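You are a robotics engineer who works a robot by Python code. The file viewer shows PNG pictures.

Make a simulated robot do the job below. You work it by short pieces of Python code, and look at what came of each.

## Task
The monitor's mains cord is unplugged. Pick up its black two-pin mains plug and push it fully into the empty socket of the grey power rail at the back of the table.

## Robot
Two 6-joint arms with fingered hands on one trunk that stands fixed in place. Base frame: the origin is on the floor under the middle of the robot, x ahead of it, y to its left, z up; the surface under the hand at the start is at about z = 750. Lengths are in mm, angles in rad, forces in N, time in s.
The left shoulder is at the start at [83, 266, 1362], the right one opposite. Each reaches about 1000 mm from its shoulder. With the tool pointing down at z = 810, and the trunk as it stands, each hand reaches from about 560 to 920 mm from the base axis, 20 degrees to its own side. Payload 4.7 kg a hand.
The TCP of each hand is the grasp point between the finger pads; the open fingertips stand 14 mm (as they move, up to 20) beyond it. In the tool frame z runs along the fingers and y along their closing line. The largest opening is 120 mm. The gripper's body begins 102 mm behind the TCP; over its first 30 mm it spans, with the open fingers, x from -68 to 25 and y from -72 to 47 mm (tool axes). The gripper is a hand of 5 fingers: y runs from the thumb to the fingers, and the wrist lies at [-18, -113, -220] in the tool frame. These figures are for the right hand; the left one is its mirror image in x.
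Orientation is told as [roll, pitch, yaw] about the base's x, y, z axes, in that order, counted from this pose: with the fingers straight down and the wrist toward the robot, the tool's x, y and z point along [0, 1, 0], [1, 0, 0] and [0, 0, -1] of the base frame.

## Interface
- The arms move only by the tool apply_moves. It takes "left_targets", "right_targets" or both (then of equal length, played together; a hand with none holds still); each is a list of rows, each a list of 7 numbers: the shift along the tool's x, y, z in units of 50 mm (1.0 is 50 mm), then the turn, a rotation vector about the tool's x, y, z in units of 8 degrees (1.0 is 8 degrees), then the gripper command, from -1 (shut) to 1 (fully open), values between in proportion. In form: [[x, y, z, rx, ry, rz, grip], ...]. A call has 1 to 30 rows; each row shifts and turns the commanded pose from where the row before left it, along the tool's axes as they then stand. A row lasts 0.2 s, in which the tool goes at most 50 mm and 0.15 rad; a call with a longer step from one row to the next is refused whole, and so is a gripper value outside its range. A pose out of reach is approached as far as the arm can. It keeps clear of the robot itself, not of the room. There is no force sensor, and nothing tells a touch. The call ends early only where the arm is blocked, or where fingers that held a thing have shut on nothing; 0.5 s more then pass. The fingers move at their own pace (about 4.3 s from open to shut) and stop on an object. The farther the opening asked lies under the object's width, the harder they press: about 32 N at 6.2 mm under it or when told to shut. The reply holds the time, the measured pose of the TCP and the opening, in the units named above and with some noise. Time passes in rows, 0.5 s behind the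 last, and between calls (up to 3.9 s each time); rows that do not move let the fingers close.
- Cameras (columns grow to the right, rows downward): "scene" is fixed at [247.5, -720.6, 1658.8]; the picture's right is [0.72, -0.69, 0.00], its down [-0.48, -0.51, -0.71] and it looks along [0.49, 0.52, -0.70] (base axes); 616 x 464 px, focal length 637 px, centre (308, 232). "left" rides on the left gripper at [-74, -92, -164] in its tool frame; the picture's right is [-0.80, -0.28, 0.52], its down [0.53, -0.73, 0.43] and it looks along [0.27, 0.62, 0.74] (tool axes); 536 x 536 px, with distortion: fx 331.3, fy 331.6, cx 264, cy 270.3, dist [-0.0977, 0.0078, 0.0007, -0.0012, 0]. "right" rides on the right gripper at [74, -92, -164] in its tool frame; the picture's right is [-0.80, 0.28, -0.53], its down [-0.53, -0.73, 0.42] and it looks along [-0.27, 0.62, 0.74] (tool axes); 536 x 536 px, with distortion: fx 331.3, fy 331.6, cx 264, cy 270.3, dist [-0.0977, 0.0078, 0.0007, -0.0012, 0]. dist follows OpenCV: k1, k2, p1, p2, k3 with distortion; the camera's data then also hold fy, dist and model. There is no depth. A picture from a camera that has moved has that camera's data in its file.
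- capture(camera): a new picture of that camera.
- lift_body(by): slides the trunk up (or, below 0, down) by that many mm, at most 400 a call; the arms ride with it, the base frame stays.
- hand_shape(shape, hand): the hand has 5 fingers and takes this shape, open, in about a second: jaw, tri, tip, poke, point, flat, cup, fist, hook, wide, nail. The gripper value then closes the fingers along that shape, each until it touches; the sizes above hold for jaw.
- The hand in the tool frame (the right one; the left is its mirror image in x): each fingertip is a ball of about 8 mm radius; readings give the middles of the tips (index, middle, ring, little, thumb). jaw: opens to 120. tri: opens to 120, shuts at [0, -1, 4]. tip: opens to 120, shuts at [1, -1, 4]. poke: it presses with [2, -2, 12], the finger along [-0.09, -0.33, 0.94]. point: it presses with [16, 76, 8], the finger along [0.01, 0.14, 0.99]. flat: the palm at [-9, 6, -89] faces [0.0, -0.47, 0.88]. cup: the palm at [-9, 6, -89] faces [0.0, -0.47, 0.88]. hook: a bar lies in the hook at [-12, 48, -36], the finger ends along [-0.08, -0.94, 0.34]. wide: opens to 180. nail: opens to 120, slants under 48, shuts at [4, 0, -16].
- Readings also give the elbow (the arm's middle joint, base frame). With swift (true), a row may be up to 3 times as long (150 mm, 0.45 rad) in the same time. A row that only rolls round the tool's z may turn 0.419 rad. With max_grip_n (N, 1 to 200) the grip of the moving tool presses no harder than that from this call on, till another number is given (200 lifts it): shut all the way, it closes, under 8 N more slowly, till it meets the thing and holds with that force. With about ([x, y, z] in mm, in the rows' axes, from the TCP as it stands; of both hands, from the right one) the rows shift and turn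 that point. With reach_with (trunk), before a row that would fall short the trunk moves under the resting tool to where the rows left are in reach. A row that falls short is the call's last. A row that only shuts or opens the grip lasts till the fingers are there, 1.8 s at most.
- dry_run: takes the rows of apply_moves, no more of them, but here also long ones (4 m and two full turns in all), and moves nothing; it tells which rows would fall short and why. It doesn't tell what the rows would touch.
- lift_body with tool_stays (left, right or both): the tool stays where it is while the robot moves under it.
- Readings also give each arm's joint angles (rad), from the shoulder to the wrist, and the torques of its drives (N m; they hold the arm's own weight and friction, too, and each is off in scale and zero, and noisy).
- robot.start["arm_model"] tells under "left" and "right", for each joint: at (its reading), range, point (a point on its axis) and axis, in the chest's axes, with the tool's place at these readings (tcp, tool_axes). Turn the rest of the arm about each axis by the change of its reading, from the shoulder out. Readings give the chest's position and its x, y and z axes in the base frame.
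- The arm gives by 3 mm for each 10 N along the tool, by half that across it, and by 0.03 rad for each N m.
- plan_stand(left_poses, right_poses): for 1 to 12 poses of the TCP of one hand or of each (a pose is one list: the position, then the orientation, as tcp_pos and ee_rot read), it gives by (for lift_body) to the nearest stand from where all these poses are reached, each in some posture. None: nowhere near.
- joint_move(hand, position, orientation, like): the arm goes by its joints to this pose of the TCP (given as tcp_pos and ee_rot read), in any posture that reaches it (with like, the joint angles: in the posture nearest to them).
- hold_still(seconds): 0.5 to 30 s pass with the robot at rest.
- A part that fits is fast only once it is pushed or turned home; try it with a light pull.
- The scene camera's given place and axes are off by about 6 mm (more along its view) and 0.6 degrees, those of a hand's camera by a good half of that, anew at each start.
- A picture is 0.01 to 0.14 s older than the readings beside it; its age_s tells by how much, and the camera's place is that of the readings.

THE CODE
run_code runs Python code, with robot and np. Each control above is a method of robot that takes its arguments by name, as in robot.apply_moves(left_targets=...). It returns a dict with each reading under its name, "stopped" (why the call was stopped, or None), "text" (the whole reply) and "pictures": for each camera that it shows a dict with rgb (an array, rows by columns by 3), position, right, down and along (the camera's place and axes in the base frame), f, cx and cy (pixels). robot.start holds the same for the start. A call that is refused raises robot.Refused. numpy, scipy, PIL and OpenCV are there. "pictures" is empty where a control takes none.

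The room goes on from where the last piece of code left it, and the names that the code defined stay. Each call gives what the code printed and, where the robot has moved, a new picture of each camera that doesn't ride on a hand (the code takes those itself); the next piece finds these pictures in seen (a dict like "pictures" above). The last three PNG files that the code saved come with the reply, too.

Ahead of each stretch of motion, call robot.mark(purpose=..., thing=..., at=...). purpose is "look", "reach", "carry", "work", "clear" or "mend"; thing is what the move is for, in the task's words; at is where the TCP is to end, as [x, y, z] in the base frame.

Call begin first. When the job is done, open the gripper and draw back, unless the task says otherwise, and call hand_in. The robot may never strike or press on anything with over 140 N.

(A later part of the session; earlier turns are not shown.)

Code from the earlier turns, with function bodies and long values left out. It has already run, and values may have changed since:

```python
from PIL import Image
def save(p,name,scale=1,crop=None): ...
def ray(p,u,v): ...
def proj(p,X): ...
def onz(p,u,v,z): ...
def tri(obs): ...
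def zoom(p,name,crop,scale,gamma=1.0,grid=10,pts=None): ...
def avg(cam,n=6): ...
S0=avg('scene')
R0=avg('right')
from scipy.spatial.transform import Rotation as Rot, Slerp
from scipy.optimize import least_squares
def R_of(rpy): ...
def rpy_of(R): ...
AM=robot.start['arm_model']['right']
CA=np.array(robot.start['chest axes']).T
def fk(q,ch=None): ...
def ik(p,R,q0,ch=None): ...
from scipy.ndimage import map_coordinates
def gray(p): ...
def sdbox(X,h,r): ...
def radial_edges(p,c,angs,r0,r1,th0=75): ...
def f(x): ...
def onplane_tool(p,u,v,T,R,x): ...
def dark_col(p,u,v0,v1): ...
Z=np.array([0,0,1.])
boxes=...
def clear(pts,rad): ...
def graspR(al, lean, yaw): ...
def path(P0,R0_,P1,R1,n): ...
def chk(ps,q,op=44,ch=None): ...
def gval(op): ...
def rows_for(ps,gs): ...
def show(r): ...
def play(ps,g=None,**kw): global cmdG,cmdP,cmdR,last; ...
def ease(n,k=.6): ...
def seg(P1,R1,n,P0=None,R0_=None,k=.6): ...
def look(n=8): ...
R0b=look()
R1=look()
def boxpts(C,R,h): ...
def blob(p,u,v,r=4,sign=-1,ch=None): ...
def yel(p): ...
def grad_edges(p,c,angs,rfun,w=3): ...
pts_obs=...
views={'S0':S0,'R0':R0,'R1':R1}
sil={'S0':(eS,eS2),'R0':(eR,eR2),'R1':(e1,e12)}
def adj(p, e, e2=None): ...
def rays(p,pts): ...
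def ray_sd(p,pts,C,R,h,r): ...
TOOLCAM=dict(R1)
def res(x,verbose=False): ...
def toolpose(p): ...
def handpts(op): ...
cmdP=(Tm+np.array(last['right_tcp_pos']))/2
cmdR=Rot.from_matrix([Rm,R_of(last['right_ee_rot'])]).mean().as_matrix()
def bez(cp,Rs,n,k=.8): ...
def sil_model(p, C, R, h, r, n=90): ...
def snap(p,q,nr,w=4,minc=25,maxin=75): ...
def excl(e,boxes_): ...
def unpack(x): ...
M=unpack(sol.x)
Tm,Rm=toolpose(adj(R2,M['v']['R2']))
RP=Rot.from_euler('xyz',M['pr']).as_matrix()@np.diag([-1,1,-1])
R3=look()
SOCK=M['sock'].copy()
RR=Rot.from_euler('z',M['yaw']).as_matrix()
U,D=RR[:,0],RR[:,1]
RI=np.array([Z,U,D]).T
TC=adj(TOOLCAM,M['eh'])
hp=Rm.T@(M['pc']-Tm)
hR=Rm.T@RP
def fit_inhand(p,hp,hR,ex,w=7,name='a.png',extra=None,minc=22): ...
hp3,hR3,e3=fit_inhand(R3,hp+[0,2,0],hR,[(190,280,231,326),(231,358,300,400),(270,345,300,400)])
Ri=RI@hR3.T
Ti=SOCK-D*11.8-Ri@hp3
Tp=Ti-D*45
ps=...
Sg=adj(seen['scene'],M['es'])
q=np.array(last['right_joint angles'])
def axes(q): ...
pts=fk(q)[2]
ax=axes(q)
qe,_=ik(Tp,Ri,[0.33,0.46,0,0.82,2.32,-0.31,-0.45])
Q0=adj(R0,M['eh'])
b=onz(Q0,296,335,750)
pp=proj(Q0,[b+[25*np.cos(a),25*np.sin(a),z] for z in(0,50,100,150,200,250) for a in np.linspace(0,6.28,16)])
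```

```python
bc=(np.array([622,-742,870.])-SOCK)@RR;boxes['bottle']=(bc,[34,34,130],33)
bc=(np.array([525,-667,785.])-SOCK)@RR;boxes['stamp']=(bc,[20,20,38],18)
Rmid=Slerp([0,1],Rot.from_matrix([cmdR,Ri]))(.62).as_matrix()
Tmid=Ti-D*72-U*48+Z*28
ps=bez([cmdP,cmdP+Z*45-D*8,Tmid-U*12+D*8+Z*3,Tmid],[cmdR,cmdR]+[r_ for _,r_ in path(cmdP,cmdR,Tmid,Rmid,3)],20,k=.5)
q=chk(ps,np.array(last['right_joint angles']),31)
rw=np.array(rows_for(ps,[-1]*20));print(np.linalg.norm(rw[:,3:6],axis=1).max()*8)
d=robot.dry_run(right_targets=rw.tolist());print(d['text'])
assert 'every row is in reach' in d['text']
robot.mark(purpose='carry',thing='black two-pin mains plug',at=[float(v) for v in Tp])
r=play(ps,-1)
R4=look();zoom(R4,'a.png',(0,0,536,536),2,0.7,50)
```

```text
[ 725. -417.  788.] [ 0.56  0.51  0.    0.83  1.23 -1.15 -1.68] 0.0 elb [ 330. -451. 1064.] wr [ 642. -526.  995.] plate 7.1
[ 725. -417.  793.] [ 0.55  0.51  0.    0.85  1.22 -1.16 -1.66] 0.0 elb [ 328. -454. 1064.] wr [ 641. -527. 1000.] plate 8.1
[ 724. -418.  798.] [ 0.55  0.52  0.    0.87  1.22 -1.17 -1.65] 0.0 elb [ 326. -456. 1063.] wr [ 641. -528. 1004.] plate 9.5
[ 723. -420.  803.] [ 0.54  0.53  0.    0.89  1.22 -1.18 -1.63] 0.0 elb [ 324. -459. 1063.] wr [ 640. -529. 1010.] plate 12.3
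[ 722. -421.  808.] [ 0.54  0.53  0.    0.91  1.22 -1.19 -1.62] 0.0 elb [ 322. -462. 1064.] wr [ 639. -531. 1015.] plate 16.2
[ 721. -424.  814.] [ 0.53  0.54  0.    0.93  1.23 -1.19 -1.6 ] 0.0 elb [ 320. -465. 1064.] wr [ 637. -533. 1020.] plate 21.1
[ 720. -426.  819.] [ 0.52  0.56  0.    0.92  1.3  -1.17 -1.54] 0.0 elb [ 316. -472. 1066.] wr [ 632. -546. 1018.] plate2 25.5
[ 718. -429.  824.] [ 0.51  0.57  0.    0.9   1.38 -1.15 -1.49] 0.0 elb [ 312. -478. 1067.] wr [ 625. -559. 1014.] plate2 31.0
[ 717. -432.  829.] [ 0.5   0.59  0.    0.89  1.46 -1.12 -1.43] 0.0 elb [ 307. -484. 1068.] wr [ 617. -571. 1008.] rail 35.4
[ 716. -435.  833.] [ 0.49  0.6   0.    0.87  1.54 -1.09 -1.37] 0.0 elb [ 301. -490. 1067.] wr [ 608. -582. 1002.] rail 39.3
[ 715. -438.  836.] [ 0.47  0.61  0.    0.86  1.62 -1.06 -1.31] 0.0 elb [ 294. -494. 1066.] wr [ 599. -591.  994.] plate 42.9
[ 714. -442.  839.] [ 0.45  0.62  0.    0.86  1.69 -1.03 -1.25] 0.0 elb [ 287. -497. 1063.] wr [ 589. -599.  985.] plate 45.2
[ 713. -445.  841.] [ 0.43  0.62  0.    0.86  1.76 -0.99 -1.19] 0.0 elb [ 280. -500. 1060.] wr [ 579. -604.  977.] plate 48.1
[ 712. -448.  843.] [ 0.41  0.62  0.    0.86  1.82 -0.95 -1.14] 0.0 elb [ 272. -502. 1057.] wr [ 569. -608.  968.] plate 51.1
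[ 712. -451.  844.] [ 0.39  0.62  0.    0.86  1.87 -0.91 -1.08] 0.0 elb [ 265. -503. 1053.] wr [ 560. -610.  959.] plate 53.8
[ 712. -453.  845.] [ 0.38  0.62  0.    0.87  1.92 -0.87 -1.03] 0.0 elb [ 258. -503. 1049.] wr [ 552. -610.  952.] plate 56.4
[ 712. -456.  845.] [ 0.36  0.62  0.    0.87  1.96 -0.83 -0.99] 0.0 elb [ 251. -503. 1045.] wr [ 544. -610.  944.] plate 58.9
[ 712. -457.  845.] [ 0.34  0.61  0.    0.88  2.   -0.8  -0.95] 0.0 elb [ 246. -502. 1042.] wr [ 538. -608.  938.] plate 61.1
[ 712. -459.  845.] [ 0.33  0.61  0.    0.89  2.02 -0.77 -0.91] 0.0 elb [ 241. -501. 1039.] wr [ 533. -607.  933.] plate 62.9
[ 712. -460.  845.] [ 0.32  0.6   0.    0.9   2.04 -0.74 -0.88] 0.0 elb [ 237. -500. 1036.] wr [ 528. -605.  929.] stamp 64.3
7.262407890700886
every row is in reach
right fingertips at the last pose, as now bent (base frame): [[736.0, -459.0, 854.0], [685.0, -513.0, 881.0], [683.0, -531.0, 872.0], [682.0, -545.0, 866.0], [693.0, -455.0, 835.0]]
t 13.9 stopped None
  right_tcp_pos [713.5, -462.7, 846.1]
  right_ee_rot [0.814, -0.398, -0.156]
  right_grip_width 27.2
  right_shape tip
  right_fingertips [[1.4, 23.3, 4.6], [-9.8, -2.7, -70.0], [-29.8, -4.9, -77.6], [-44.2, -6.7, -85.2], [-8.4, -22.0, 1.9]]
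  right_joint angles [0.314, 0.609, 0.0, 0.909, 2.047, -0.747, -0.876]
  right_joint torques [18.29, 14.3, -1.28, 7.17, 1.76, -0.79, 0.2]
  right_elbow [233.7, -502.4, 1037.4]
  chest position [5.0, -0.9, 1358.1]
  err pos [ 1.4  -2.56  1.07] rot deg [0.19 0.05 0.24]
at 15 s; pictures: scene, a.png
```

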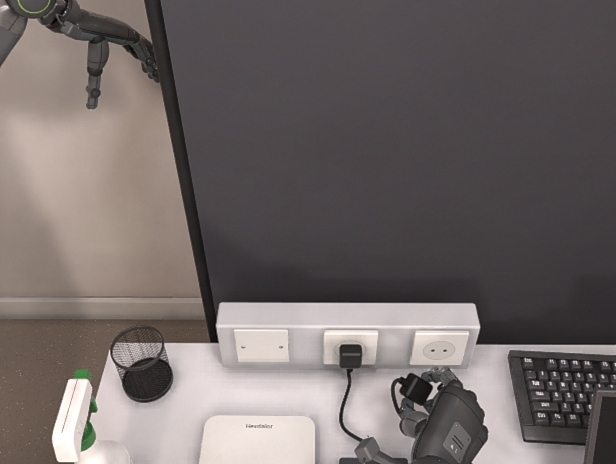

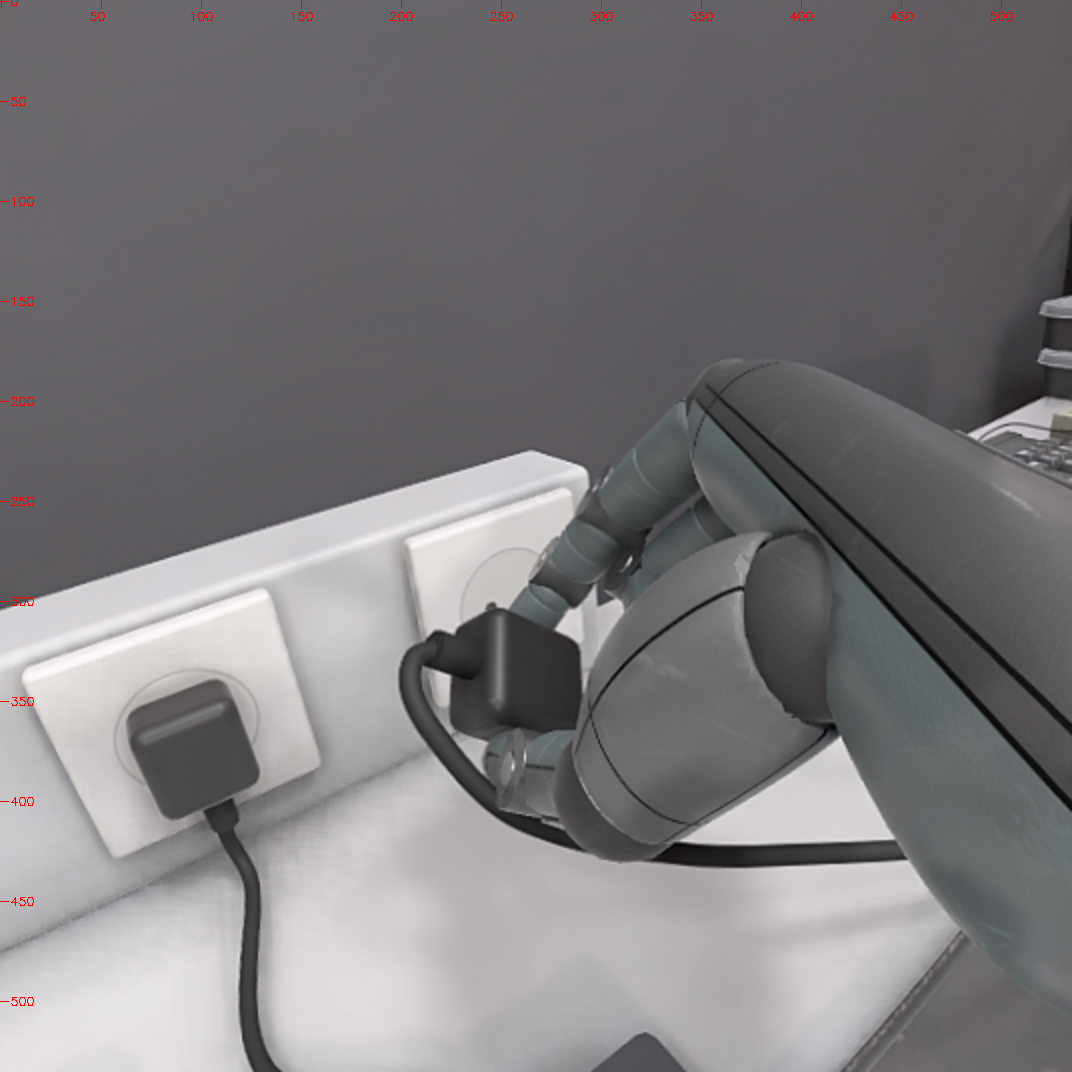

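```python
R4b=look();S4=avg('scene',8)
print(np.abs(R4b['rgb']-R4['rgb']).max(),R4b['position'],R4['position'])
hp4,hR4,e4=fit_inhand(R4b,hp3+[-4.5,0,0],Rot.from_euler('z',-15,degrees=True).as_matrix()@hR3,[(190,280,229,339),(243,362,300,400),(287,345,300,400),(242,295,250,305)],w=6)
zoom(S4,'b.png',(375,340,475,440),9,.55,10)
def jac(q):
    T,R,pts=fk(q);ax=axes(q);return T,R,pts,ax
log=[(robot.start['right_joint angles'],robot.start['right_joint torques']),([0.407,0.63,0.0,1.18,1.363,-1.23,-1.504],[19.47,14.38,-1.3,5.86,1.34,0.44,0.02]),([0.546,0.51,0.0,0.846,1.229,-1.155,-1.676],[23.2,12.5,-1.26,5.94,1.4,0.29,-0.05]),(last['right_joint angles'],last['right_joint torques'])]
for q,t in log:
    T,R,pts,ax=jac(np.array(q));com=pts[5]+ax[6]*120
    print(np.array(t)[4:],np.array([ax[i]@np.cross(com-pts[i],[0,0,15])/1000 for i in(4,5,6)]))
print([np.array([ax[i]@np.cross(T-pts[i],-F)/1000 for i in range(7)]) for F in [np.array([2,-9.5,-2])]])
```

```text
105.5 [ 554.2 -507.6  964.5] [ 554.2  -507.66  964.52]
in hand [-0.75  0.29  2.32] [  4.44  12.59 -16.39] rms 0.15174074228486367 sd [0.17 0.27 0.44] [0.78 0.79 0.32]
[[236.89 364.23]
 [231.81 366.14]
 [226.39 368.18]]
[-0.43  0.75 -0.02] [-0.46  0.64 -0.  ]
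[1.34 0.44 0.02] [ 1.17  0.55 -0.  ]
[ 1.4   0.29 -0.05] [ 1.11  0.34 -0.  ]
[ 1.76 -0.79  0.2 ] [ 1.18 -0.12 -0.  ]
[array([ 1.89, -5.87,  0.  ,  2.87,  0.56, -2.23,  0.28])]
at 15 s; pictures: a.png, b.png
```

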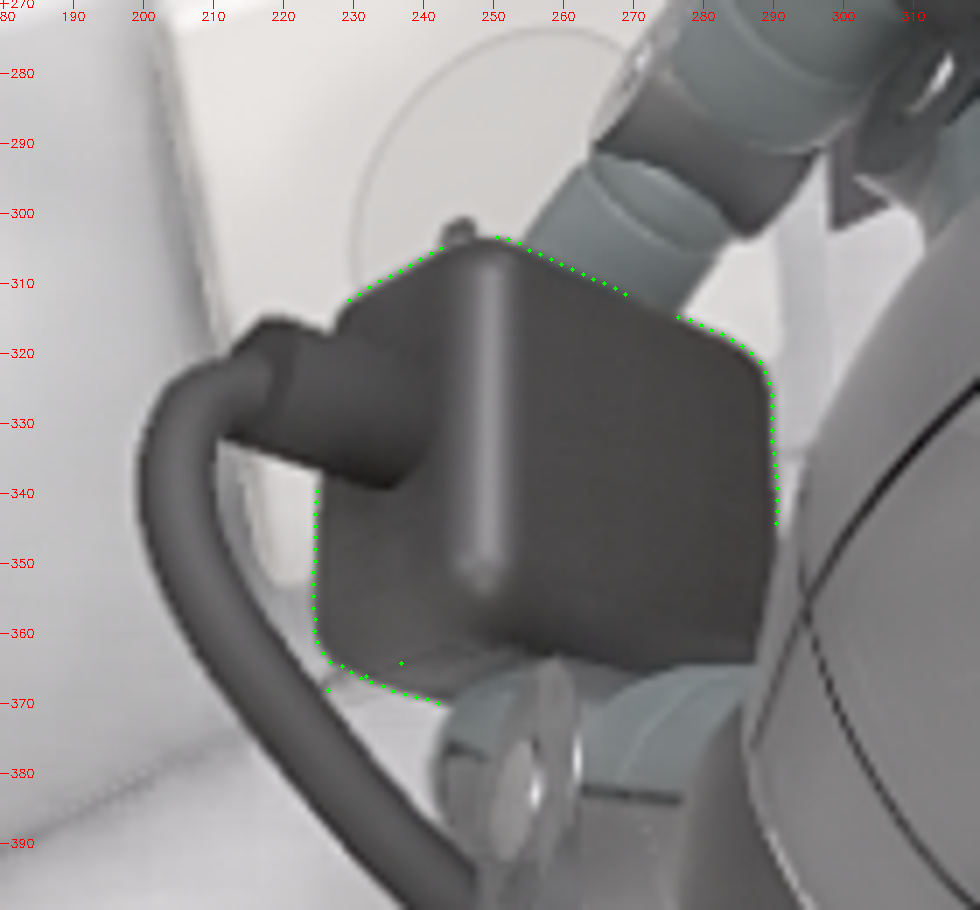

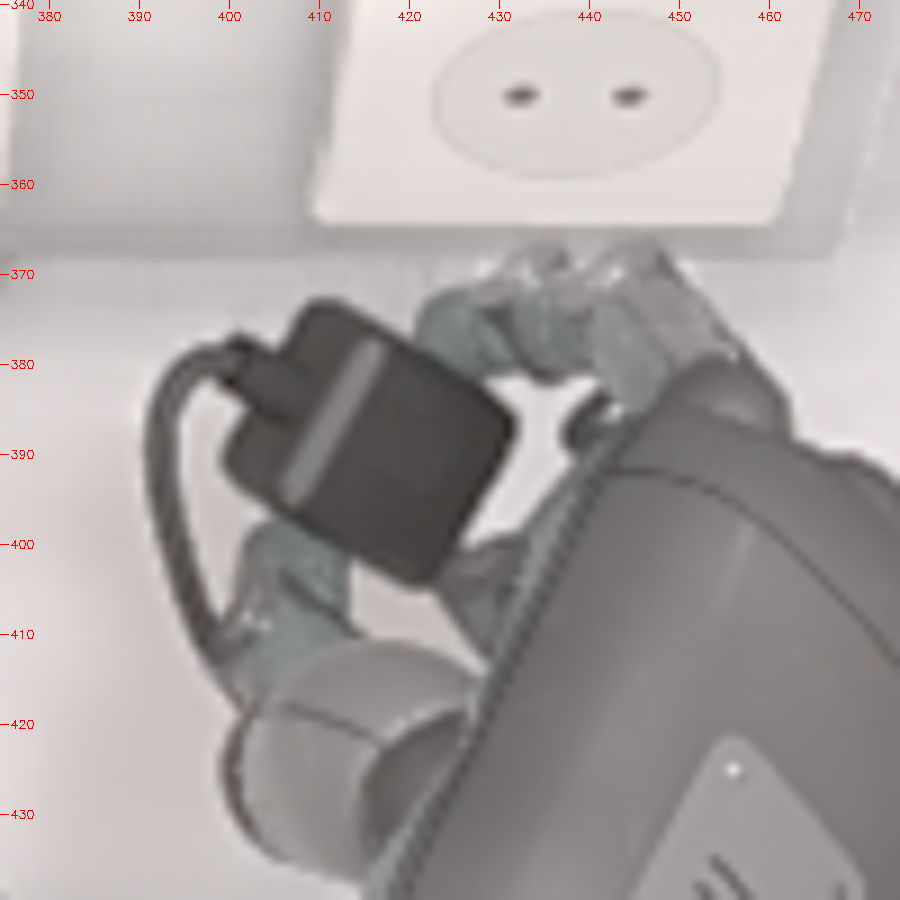

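```python
Ri=RI@hR4.T;Ti=SOCK-D*11.8-Ri@hp4
p,r_=handpts(31);print(clear(Ti-D*30+p@Ri.T,r_))
Rn=Slerp([0,1],Rot.from_matrix([cmdR,Ri]))(.7).as_matrix()
Tn=Ti-D*52+Z*8-U*2
ps=bez([cmdP,(cmdP+Tn)/2+U*10-D*5,Tn],[cmdR,Rn],9,k=.5)
q=chk(ps+[(Ti-D*25,Ri),(Ti,Ri)],np.array(last['right_joint angles']),31)
rw=np.array(rows_for(ps,[-1]*20));print(np.linalg.norm(rw[:,3:6],axis=1).max()*8)
d=robot.dry_run(right_targets=rw.tolist());assert 'every row is in reach' in d['text']
r=play(ps,-1)
```

```text
{'rail': 35.77148238977554, 'plate': 29.771482389775542, 'plate2': 77.4449180818045, 'nb': 87.55119670143786, 'wall': 87.77148238977554, 'table': 13.435741677865167, 'mon': 111.0955239328705, 'charger': 28.940301341663876, 'scale': 60.145637651935644, 'bottle': 150.78070878814887, 'stamp': 95.94108828199472}
[ 716. -463.  844.] [ 0.33  0.6   0.    0.88  2.06 -0.73 -0.86] 0.0 elb [ 239. -498. 1036.] wr [ 529. -605.  925.] stamp 60.5
[ 721. -466.  842.] [ 0.33  0.59  0.    0.85  2.09 -0.71 -0.83] 0.0 elb [ 243. -495. 1035.] wr [ 529. -603.  919.] stamp 55.9
[ 728. -470.  840.] [ 0.34  0.58  0.    0.83  2.12 -0.67 -0.78] 0.0 elb [ 246. -492. 1034.] wr [ 530. -601.  912.] stamp 51.5
[ 735. -473.  838.] [ 0.35  0.57  0.    0.8   2.15 -0.64 -0.72] 0.0 elb [ 249. -487. 1033.] wr [ 530. -596.  905.] stamp 48.2
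[ 742. -475.  835.] [ 0.35  0.56  0.    0.79  2.17 -0.59 -0.65] 0.0 elb [ 251. -482. 1031.] wr [ 531. -590.  899.] stamp 47.1
[ 749. -477.  833.] [ 0.35  0.54  0.    0.79  2.18 -0.54 -0.58] 0.0 elb [ 252. -477. 1028.] wr [ 532. -582.  894.] table 46.3
[ 754. -478.  831.] [ 0.35  0.53  0.    0.79  2.18 -0.5  -0.5 ] 0.0 elb [ 253. -472. 1025.] wr [ 533. -574.  890.] table 39.9
[ 759. -478.  829.] [ 0.35  0.52  0.    0.79  2.17 -0.46 -0.42] 0.0 elb [ 253. -468. 1023.] wr [ 534. -567.  888.] table 34.9
[ 762. -478.  828.] [ 0.35  0.51  0.    0.8   2.15 -0.43 -0.37] 0.0 elb [ 253. -465. 1021.] wr [ 535. -562.  886.] table 31.5
[ 782. -460.  820.] [ 0.35  0.44  0.    0.87  1.8  -0.23  0.25] 0.0 elb [ 253. -438. 1007.] wr [ 547. -511.  882.] table 13.4
[ 800. -442.  820.] [ 0.39  0.41  0.    0.82  1.8  -0.22  0.22] 0.0 elb [ 271. -425. 1010.] wr [ 565. -494.  882.] plate -0.2
6.344491074526367
t 17.2 stopped None
  right_tcp_pos [762.7, -481.0, 827.9]
  right_ee_rot [1.245, 0.038, -0.734]
  right_grip_width 27.2
  right_shape tip
  right_fingertips [[1.4, 23.3, 4.6], [-9.8, -2.7, -70.0], [-29.8, -4.9, -77.6], [-44.2, -6.7, -85.2], [-7.0, -22.9, 2.8]]
  right_joint angles [0.342, 0.517, 0.0, 0.819, 2.154, -0.426, -0.356]
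  right_joint torques [20.34, 11.26, -1.19, 7.56, 0.96, -1.43, 0.11]
  right_elbow [247.4, -467.1, 1023.1]
  chest position [5.0, -0.8, 1358.1]
  err pos [ 1.17 -3.34  0.31] rot deg [ 0.23 -0.17  0.08]
at 17 s; pictures: scene
```

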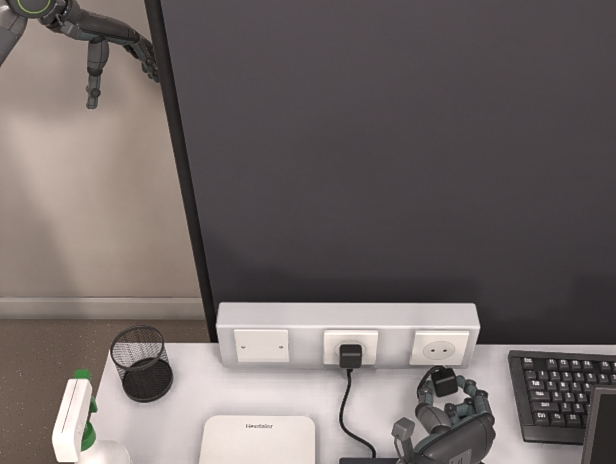

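```python
R5=look();S5=avg('scene',8)
zoom(R5,'a.png',(0,100,400,536),2,0.7,50);zoom(S5,'b.png',(385,320,485,420),9,.55,10);zoom(R5,'c.png',(160,280,320,420),6,0.7,10)
```

```text
at 20 s; pictures: a.png, b.png, c.png
```

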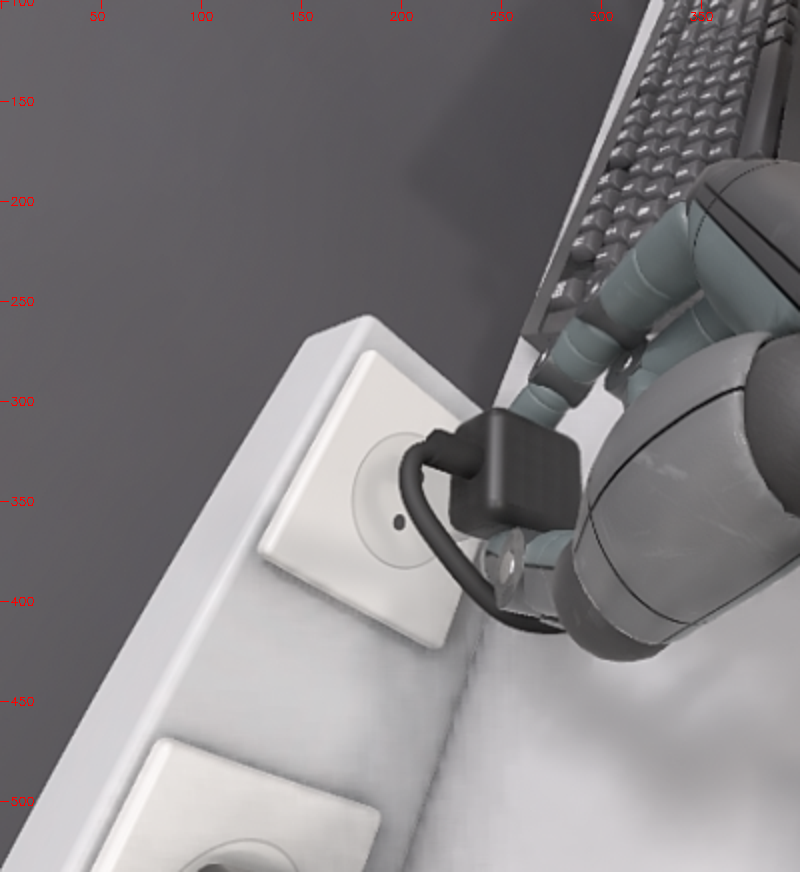

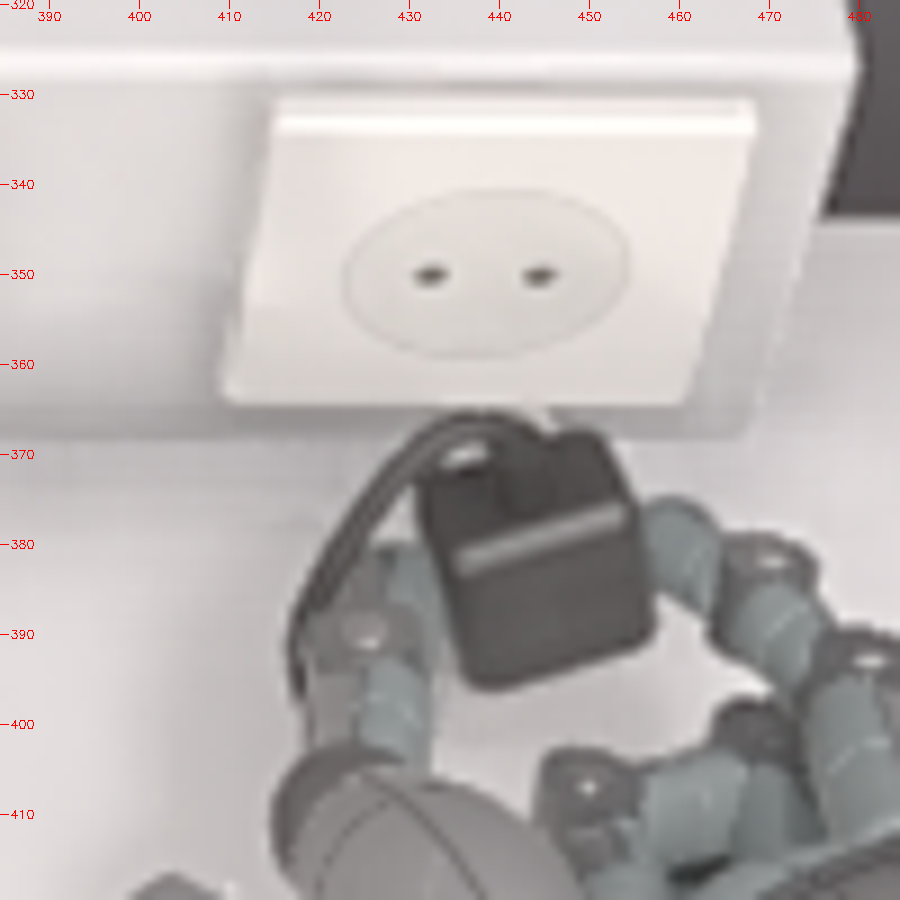

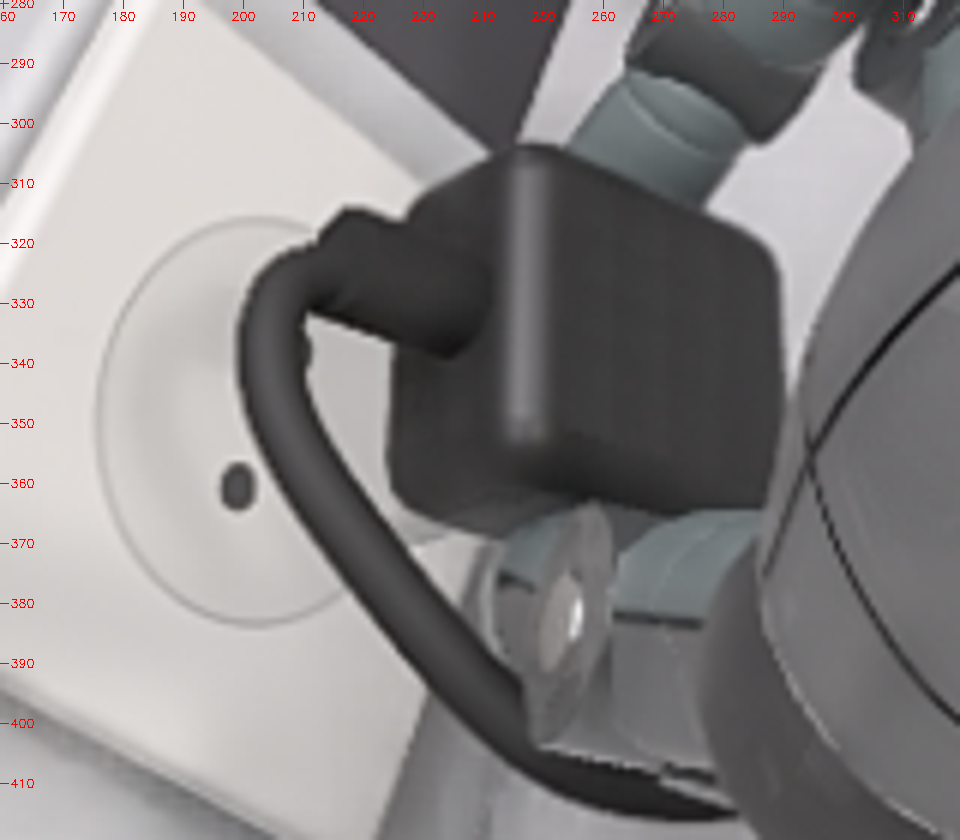

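```python
def ring_pts(p,q,c,rad=24.8,w=4,n=72,minc=6):
    a=np.linspace(0,2*np.pi,n,endpoint=False)
    f=lambda a,r:proj(q,c+r*(np.cos(a)[:,None]*U+np.sin(a)[:,None]*Z))
    uv=f(a,rad);tg=f(a+.01,rad)-uv;nr=np.stack([tg[:,1],-tg[:,0]],1);nr/=np.linalg.norm(nr,axis=1,keepdims=True)
    g=gray(p);out=[]
    for a_,n_ in zip(uv,nr):
        if not(5<a_[0]<g.shape[1]-5 and 5<a_[1]<g.shape[0]-5): continue
        rs=np.arange(-w-2,w+2,.1);t_=np.array([-n_[1],n_[0]])
        v=np.mean([map_coordinates(g,[a_[1]+rs*n_[1]+s*t_[1],a_[0]+rs*n_[0]+s*t_[0]],order=3) for s in(-.7,0,.7)],0)
        if v.min()<125: continue
        dv=(v[:-24]+v[24:])/2-v[12:-12];i=np.argmax(dv)
        if dv[i]>minc: out.append(a_+rs[i+12]*n_)
    return np.array(out)
views['R4']=R4b;views['R5']=R5
pts_obs['R4']={};pts_obs['R5']={'hL':blob(R5,199,360.5,5)};print(pts_obs['R5'])
rings={}
for k in views:
    q=adj(views[k],M['es'] if k[0]=='S' else M['eh'])
    for j in(0,1):
        if (k,j) in[('R1',0),('S0',1),('R0',1)]: continue
        e=ring_pts(views[k],q,SOCK-U*M['sp']*j,w=2 if k in('S0','R0') else 5,minc=4);
        if len(e)>4: rings[k,j]=e
print({k:len(v) for k,v in rings.items()})
e42=excl(snap(R4b,*sil_model(adj(R4b,M['eh']),SOCK+RR@(M['nb']-[M['sp'],0,0]),RR,M['h'][[1,2,0]],M['r'])),[(98,394,120,420)])
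sil['R4']=(None,e42);sil['R5']=(None,None)
hp5,hR5,e5=fit_inhand(R5,hp4,hR4,[(190,280,229,338),(243,362,300,400),(287,345,300,400),(238,295,255,310)],w=4)
def scene_sil(S,Rv,hp,hR,ex,minc=60):
    T,R=toolpose(Rv);return excl(snap(S,*sil_model(adj(S,M['es']),T+R@hp,R@hR,M['h'],M['r'],70),w=2.5,minc=minc,maxin=70),ex)
s4=scene_sil(S4,R4b,hp4,hR4,[(395,376,408,388),(419,372,430,383),(404,395,415,405),(422,397,430,408)])
s5=scene_sil(S5,R5,hp5,hR5,[(425,360,446,388),(453,374,462,383)])
zoom(R5,'b.png',(160,280,320,420),6,0.7,10,np.r_[rings['R5',0],[pts_obs['R5']['hL']]])
zoom(S4,'t1.png',(390,360,450,410),8,.55,10,s4);zoom(S5,'t2.png',(410,335,470,405),8,.55,10,np.r_[s5,rings['S0',0]]);zoom(R4b,'t3.png',(40,260,280,420),4,.7,20,np.r_[e42,rings['R4',0],rings['R4',1]])
im=Image.new('RGB',(960,1200));im.paste(Image.open('t1.png'),(0,0));im.paste(Image.open('t2.png'),(480,0));im.paste(Image.open('t3.png'),(0,560));im.save('c.png');Image.open('a.png').save('a.png');Image.open('b.png').save('b.png')
```

```text
{'hL': array([199.23, 360.72])}
{('S0', 0): 72, ('R0', 0): 72, ('R2', 0): 20, ('R2', 1): 5, ('R4', 0): 28, ('R4', 1): 20, ('R5', 0): 42, ('R5', 1): 9}
in hand [-0.73  0.57  2.75] [  4.38  12.21 -16.03] rms 0.14758417032439786 sd [0.21 0.3  0.51] [1.2  1.15 0.33]
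[[236.76 363.92]
 [231.73 365.82]
 [226.37 367.85]]
at 20 s; pictures: c.png, a.png, b.png
```

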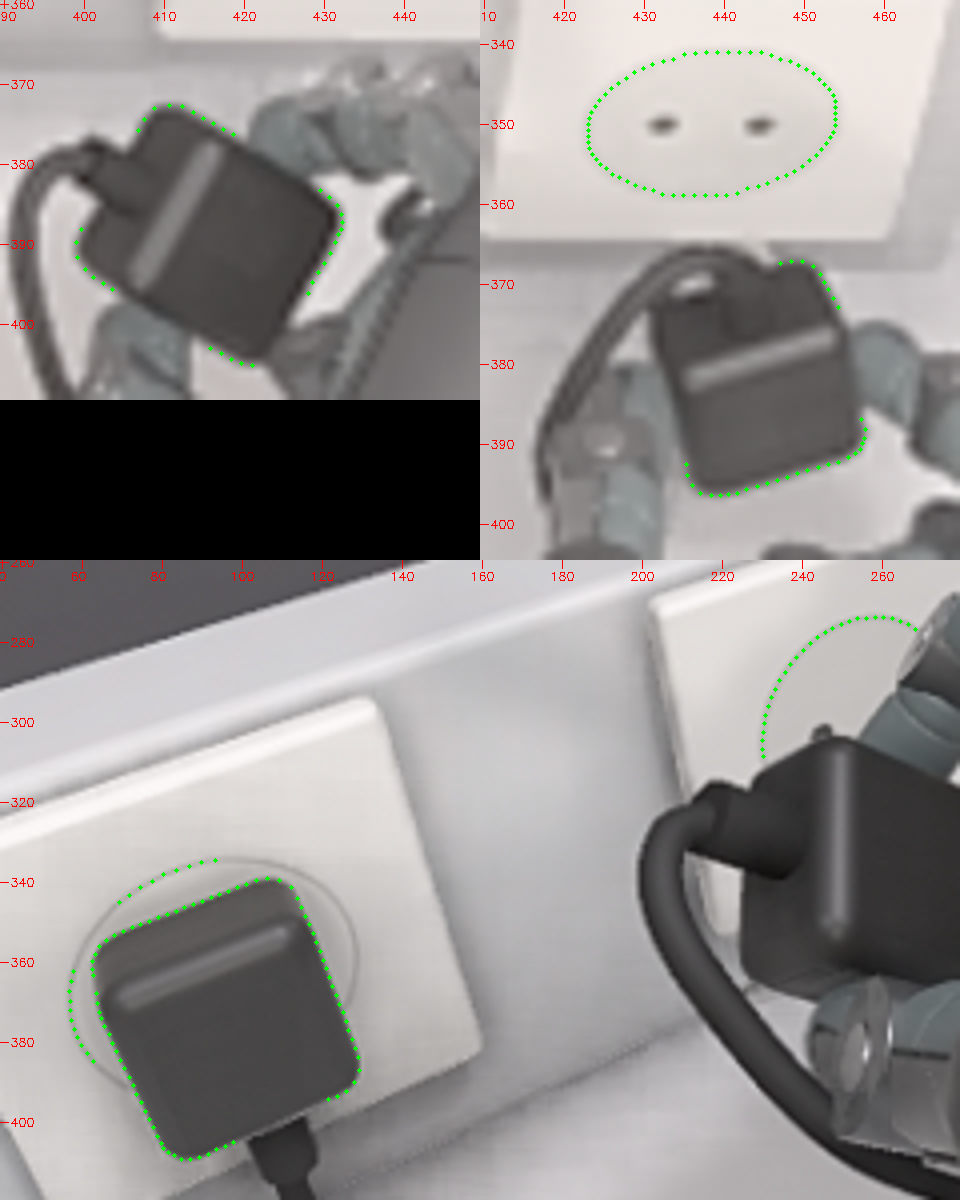

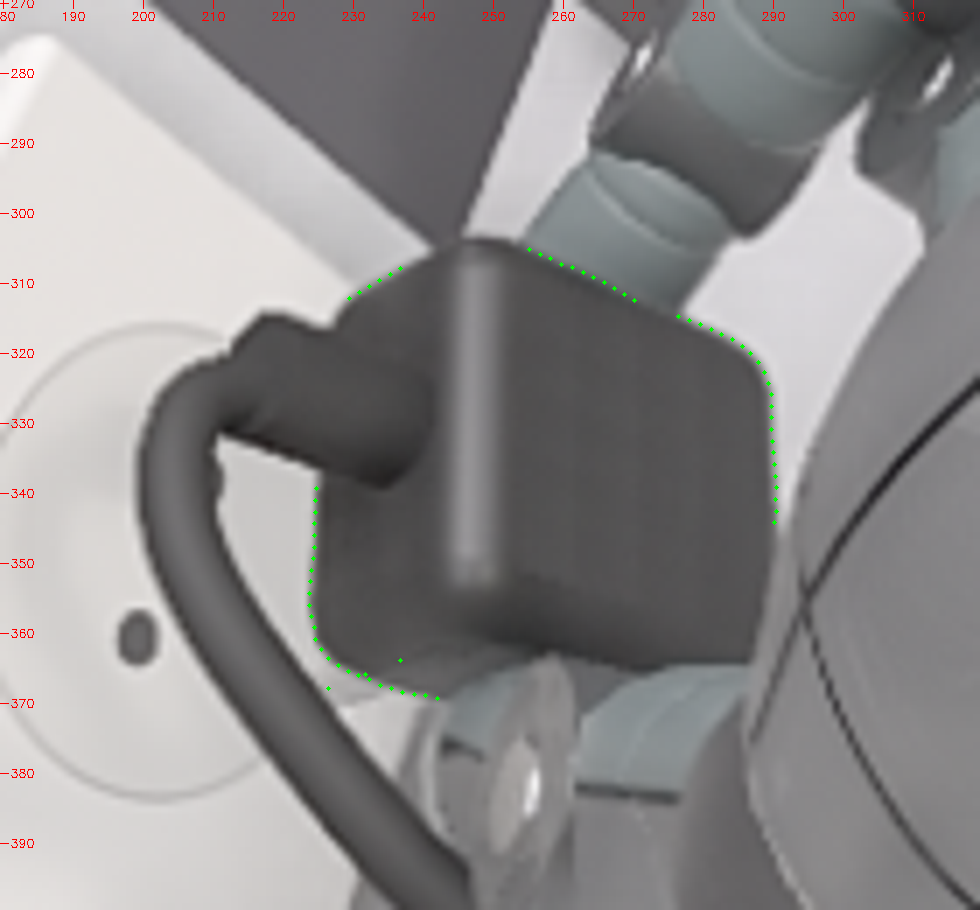

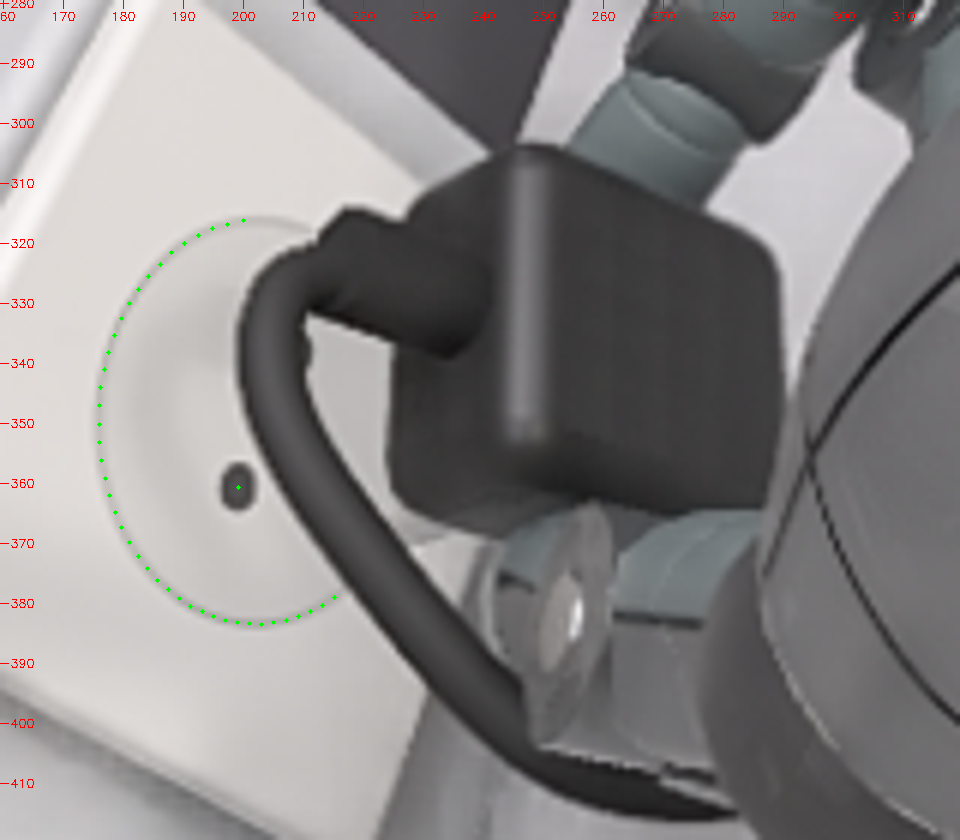

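```python
print([blob(S,432.4,350) for S in(S0,S4,S5)])
held={'R4':(e4,s4),'R5':(e5,s5)}
pinobs={}
par={k:np.atleast_1d(np.array(M[k],float)).copy() for k in M if k!='v'}
for k in views:
    if k[0]=='R': par['v'+k]=M['v'].get(k,np.zeros(6)).copy()
par['rad']=np.array([24.8]);par['rd']=np.array([0.2]);par['bias']=np.zeros(2)
par['hR4']=np.r_[hp4,Rot.from_matrix(hR4).as_rotvec()];par['hR5']=np.r_[hp5,Rot.from_matrix(hR5).as_rotvec()]
links=[('R4','R5',.5,.015)]
def ray_sd(p,pts,C,R,h,r):
    o,d=rays(p,pts);t=d@(C-o);ts=t[:,None]+np.linspace(-30,30,31)
    f=lambda ts:sdbox((o+ts[...,None]*d[:,None]-C)@R,h,r)
    tb=ts[np.arange(len(t)),f(ts).argmin(1)]
    return f(tb[:,None]+np.linspace(-2,2,21)).min(1)/t*p['f']
def res2(m,verbose=False):
    RR=Rot.from_euler('z',m['yaw'][0]).as_matrix();sp=m['sp'][0];ph=m['ph'][0];ss=m['ss'][0];sd=m['sd'][0];r=m['r'][0];h=m['h']
    L={'hL':[-9.5,0,0],'hR':[9.5,0,0],'s1':[-2*sp-ss,sd,0],'s2':[-2*sp+ss,sd,0],'BL0':[-ph,1.5,-ph],'BR0':[ph,1.5,-ph],'BL1':[-sp-ph,1.5,-ph],'BR1':[-sp+ph,1.5,-ph]}
    X={k:m['sock']+RR@v for k,v in L.items()};X['c1']=m['c1'];X['c2']=m['c2']
    out=[m['es']/np.r_[4,4,7,[.007]*3],m['eh']/np.r_[2,2,3,[.004]*3],m['bias']/.3,(m['rd']-.2)/.5]
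    qs=adj(S0,m['es'])
    def add(nm,a,s):
        out.append(a/s)
        if verbose: print(nm,'%.2f %.2f'%(a.mean(),a.std()),end=' | ')
    for k,p in views.items():
        if k[0]=='S': q=qs;b=m['bias'][0]
        else: q=adj(p,m['eh'],m['v'+k]);out.append(m['v'+k]/np.r_[[.6]*3,[.002]*3]);b=m['bias'][1]
        if verbose: print('\n',k,end=': ')
        for n,uv in pts_obs[k].items():
            e=proj(q,X[n])[0]-uv;out.append(e/(.8 if n[0]=='B' else .2))
            if verbose and n[0]=='h': print(n,e,end=' ')
        if sil[k][0] is not None: add('plug',ray_sd(q,sil[k][0],m['pc'],Rot.from_euler('xyz',m['pr']).as_matrix(),h,r)-b,.6)
        if sil[k][1] is not None: add('nb',ray_sd(q,sil[k][1],m['sock']+RR@(m['nb']-[sp,0,0]),RR,h[[1,2,0]],r)-b,.6)
        for j in(0,1):
            if (k,j) in rings:
                o,d=rays(q,rings[k,j]);c=m['sock']+RR@[-sp*j,m['rd'][0],0];t=((c-o)@RR[:,1])/(d@RR[:,1])
                add('ring%d'%j,(np.linalg.norm(o+t[:,None]*d-c,axis=1)-m['rad'][0])/t*q['f']*.8,.5)
        if k in held:
            T,R=toolpose(adj(p,m['v'+k]));C=T+R@m['h'+k][:3];Rp=R@Rot.from_rotvec(m['h'+k][3:]).as_matrix()
            add('held',ray_sd(q,held[k][0],C,Rp,h,r)-b,.5)
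            if held[k][1] is not None: add('heldS',ray_sd(qs,held[k][1],C,Rp,h,r)-m['bias'][0],.4)
    for a,b,s1,s2 in links: out.append((m['h'+a]-m['h'+b])/np.r_[[s1]*3,[s2]*3])
    out.append([m['nb'][0]/.3,(m['nb'][1]+h[2])/1])
    e=proj(adj(TOOLCAM,m['eh']),[[-.2,33.1,4.8]])[0]-[269.9,299];out.append(e/1.5)
    return np.concatenate(out)
def solve(keys=None,verbose=True):
    keys=list(par) if keys is None else keys;sz=np.cumsum([0]+[len(par[k]) for k in keys])
    def un(x):
        m=dict(par);m.update({k:x[sz[i]:sz[i+1]] for i,k in enumerate(keys)});return m
    s=least_squares(lambda x:res2(un(x)),np.concatenate([par[k] for k in keys]),x_scale='jac',loss='soft_l1',max_nfev=25)
    par.update(un(s.x))
    if verbose: res2(par,True);print()
def state(k):
    RR=Rot.from_euler('z',par['yaw'][0]).as_matrix();RI=np.array([Z,RR[:,0],RR[:,1]]).T
    T,R=toolpose(adj(views[k],par['v'+k]));hp=par['h'+k][:3];hR=Rot.from_rotvec(par['h'+k][3:]).as_matrix();C=T+R@hp;Rp=R@hR
    print(k,'in hand',hp,Rot.from_matrix(hR).as_euler('xyz',degrees=True),'\n centre(u,d,z)',(C-par['sock'])@RR,'rot(u,d,z) deg',np.degrees(Rot.from_matrix(Rp@RI.T).as_rotvec())@RR,'\n pin tips',[(C+Rp@[0,s_*9.5,30.5]-par['sock'])@RR for s_ in(-1,1)],'TCP',T)
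    return T,R,hp,hR
solve()
np.set_printoptions(precision=4)
for k in par: print(k,par[k])
np.set_printoptions(precision=2)
state('R4');state('R5');
```

```text
[array([432.42, 350.18]), array([432.42, 350.18]), array([432.41, 350.19])]

 S0: hL [-0.04  0.01] hR [ 0.06 -0.03] plug 0.08 0.10 | nb 0.01 0.15 | ring0 -0.14 0.10 | 
 R0: hL [ 0.12 -0.08] hR [ 0.05 -0.04] plug 0.04 0.12 | nb -0.00 0.11 | ring0 -0.16 0.14 | 
 R1: plug -0.04 0.16 | nb -0.01 0.12 | 
 R2: plug -0.06 0.20 | nb 0.01 0.20 | ring0 0.01 0.11 | ring1 0.05 0.02 | 
 R4: nb -0.02 0.09 | ring0 0.02 0.06 | ring1 0.11 0.11 | held 0.02 0.16 | heldS -0.02 0.09 | 
 R5: hL [-0.02  0.09] ring0 0.11 0.09 | ring1 0.15 0.07 | held 0.01 0.15 | heldS -0.04 0.11 | 
es [ 0.9065 -0.0538  8.5281  0.0056  0.0058  0.0159]
eh [ 1.6769  0.7014 -2.2047 -0.      0.0008  0.0063]
sock [ 807.0264 -435.213   819.9306]
yaw [-0.7865]
sp [139.1707]
ph [40.7937]
sd [4.7093]
ss [29.8458]
pc [ 724.6644 -418.0045  782.2122]
pr [ 0.0062  0.0682 -0.3628]
h [19.5015 17.523  11.6721]
r [5.6991]
nb [ -0.0286 -11.2721  -0.4707]
c1 [ 593.561  -488.8162  764.2496]
c2 [ 599.0305 -494.5282  764.9454]
vR0 [ 0.2459 -0.0162 -0.1061 -0.0014  0.0011  0.0004]
vR1 [-0.1331 -0.0177 -0.9563  0.0007 -0.0011  0.0002]
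vR2 [ 0.2626  0.066  -0.1143  0.0014 -0.0004  0.0007]
vR4 [-1.1811  0.146   0.9373 -0.0008 -0.      0.0001]
vR5 [ 0.3181  0.0939  0.1353 -0.0005  0.0006 -0.0005]
rad [24.462]
rd [0.2586]
bias [-0.1847  0.0623]
hR4 [-0.6117 -1.3541  1.4047  0.1068  0.1995 -0.2877]
hR5 [-0.5033 -1.271   1.5181  0.104   0.1999 -0.2843]
R4 in hand [-0.61 -1.35  1.4 ] [  4.46  12.14 -16.08] 
 centre(u,d,z) [-47.8  -85.53  24.97] rot(u,d,z) deg [-21.68 -45.1   39.13] 
 pin tips [array([-65.37, -69.92,   3.33]), array([-55.67, -56.89,  13.19])] TCP [ 713.31 -462.49  846.72]
R5 in hand [-0.5  -1.27  1.52] [  4.32  12.13 -15.9 ] 
 centre(u,d,z) [ -1.32 -62.78   8.02] rot(u,d,z) deg [ -6.63 -13.09  11.52] 
 pin tips [array([-16.01, -35.09,   1.83]), array([  2.12, -31.09,   5.88])] TCP [ 761.77 -480.44  828.86]
at 20 s; pictures: none, as the robot has not moved
```

```python
def sync():
    global SOCK,RR,U,D,RI,TC
    SOCK=par['sock'].copy();RR=Rot.from_euler('z',par['yaw'][0]).as_matrix();U,D=RR[:,0],RR[:,1];RI=np.array([Z,U,D]).T
    TC=adj(TOOLCAM,par['eh']);M.update({k:par[k] for k in('es','eh','h','nb')});M['r']=par['r'][0];M['sp']=par['sp'][0]
sync()
def target(k,dist,off=(0,0)):
    T,R,hp,hR=state(k)
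    Rt=RI@hR.T;Tt=SOCK-D*dist+U*off[0]+Z*off[1]-Rt@hp
    return cmdP+(Tt-T),Rt@R.T@cmdR
Tn,Rn=target('R5',37.5)
ps=bez([cmdP,Tn-D*12,Tn],[cmdR,Rn],7,k=.7)
q=chk(ps,np.array(last['right_joint angles']),31)
d=robot.dry_run(right_targets=rows_for(ps,[-1]*7));assert 'every row is in reach' in d['text']
robot.mark(purpose='carry',thing='black two-pin mains plug',at=[float(v) for v in Tn])
r=play(ps,-1)
```

```text
R5 in hand [-0.5  -1.27  1.52] [  4.32  12.13 -15.9 ] 
 centre(u,d,z) [ -1.32 -62.78   8.02] rot(u,d,z) deg [ -6.63 -13.09  11.52] 
 pin tips [array([-16.01, -35.09,   1.83]), array([  2.12, -31.09,   5.88])] TCP [ 761.77 -480.44  828.86]
[ 763. -476.  826.] [ 0.35  0.51  0.    0.8   2.15 -0.41 -0.34] 0.0 elb [ 253. -463. 1020.] wr [ 536. -558.  885.] table 27.7
[ 766. -474.  824.] [ 0.35  0.5   0.    0.81  2.14 -0.39 -0.29] 0.0 elb [ 253. -459. 1018.] wr [ 537. -551.  883.] table 23.9
[ 769. -471.  822.] [ 0.35  0.48  0.    0.81  2.11 -0.35 -0.22] 0.0 elb [ 253. -454. 1015.] wr [ 539. -542.  881.] table 19.7
[ 773. -468.  820.] [ 0.35  0.47  0.    0.83  2.06 -0.31 -0.12] 0.0 elb [ 253. -449. 1012.] wr [ 541. -533.  879.] table 16.0
[ 776. -465.  820.] [ 0.35  0.46  0.    0.84  1.99 -0.28 -0.01] 0.0 elb [ 253. -444. 1010.] wr [ 542. -524.  879.] table 13.3
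[ 779. -462.  819.] [ 0.35  0.45  0.    0.86  1.92 -0.25  0.1 ] 0.0 elb [ 252. -441. 1008.] wr [ 544. -517.  879.] table 11.8
[ 780. -461.  819.] [ 0.34  0.44  0.    0.87  1.87 -0.24  0.17] 0.0 elb [ 252. -439. 1007.] wr [ 545. -513.  880.] table 11.1
t 21.6 stopped None
  right_tcp_pos [779.8, -463.9, 819.8]
  right_ee_rot [1.348, 0.266, -0.91]
  right_grip_width 27.2
  right_shape tip
  right_fingertips [[1.4, 23.3, 4.6], [-9.8, -2.7, -70.0], [-29.8, -4.9, -77.6], [-44.2, -6.7, -85.2], [-6.5, -22.0, 3.2]]
  right_joint angles [0.337, 0.45, 0.0, 0.881, 1.871, -0.248, 0.164]
  right_joint torques [19.68, 9.05, -1.32, 7.35, 0.71, -1.05, 0.17]
  right_elbow [249.6, -441.3, 1008.1]
  chest position [5.1, -0.7, 1358.1]
  err pos [-0.22 -3.    0.69] rot deg [-0.17 -0.2   0.62]
at 22 s; pictures: scene
```

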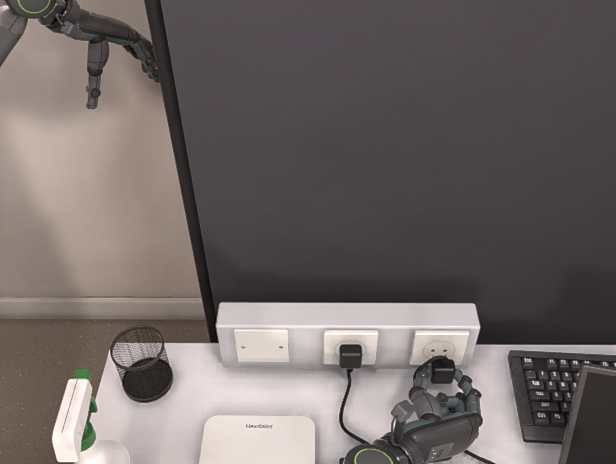

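```python
R6=look();S6=avg('scene',8)
zoom(R6,'a.png',(0,100,400,536),2,0.7,50);zoom(S6,'b.png',(395,320,475,400),11,.65,10);zoom(R6,'c.png',(170,280,310,420),7,0.8,10)
```

```text
at 22 s; pictures: a.png, b.png, c.png
```

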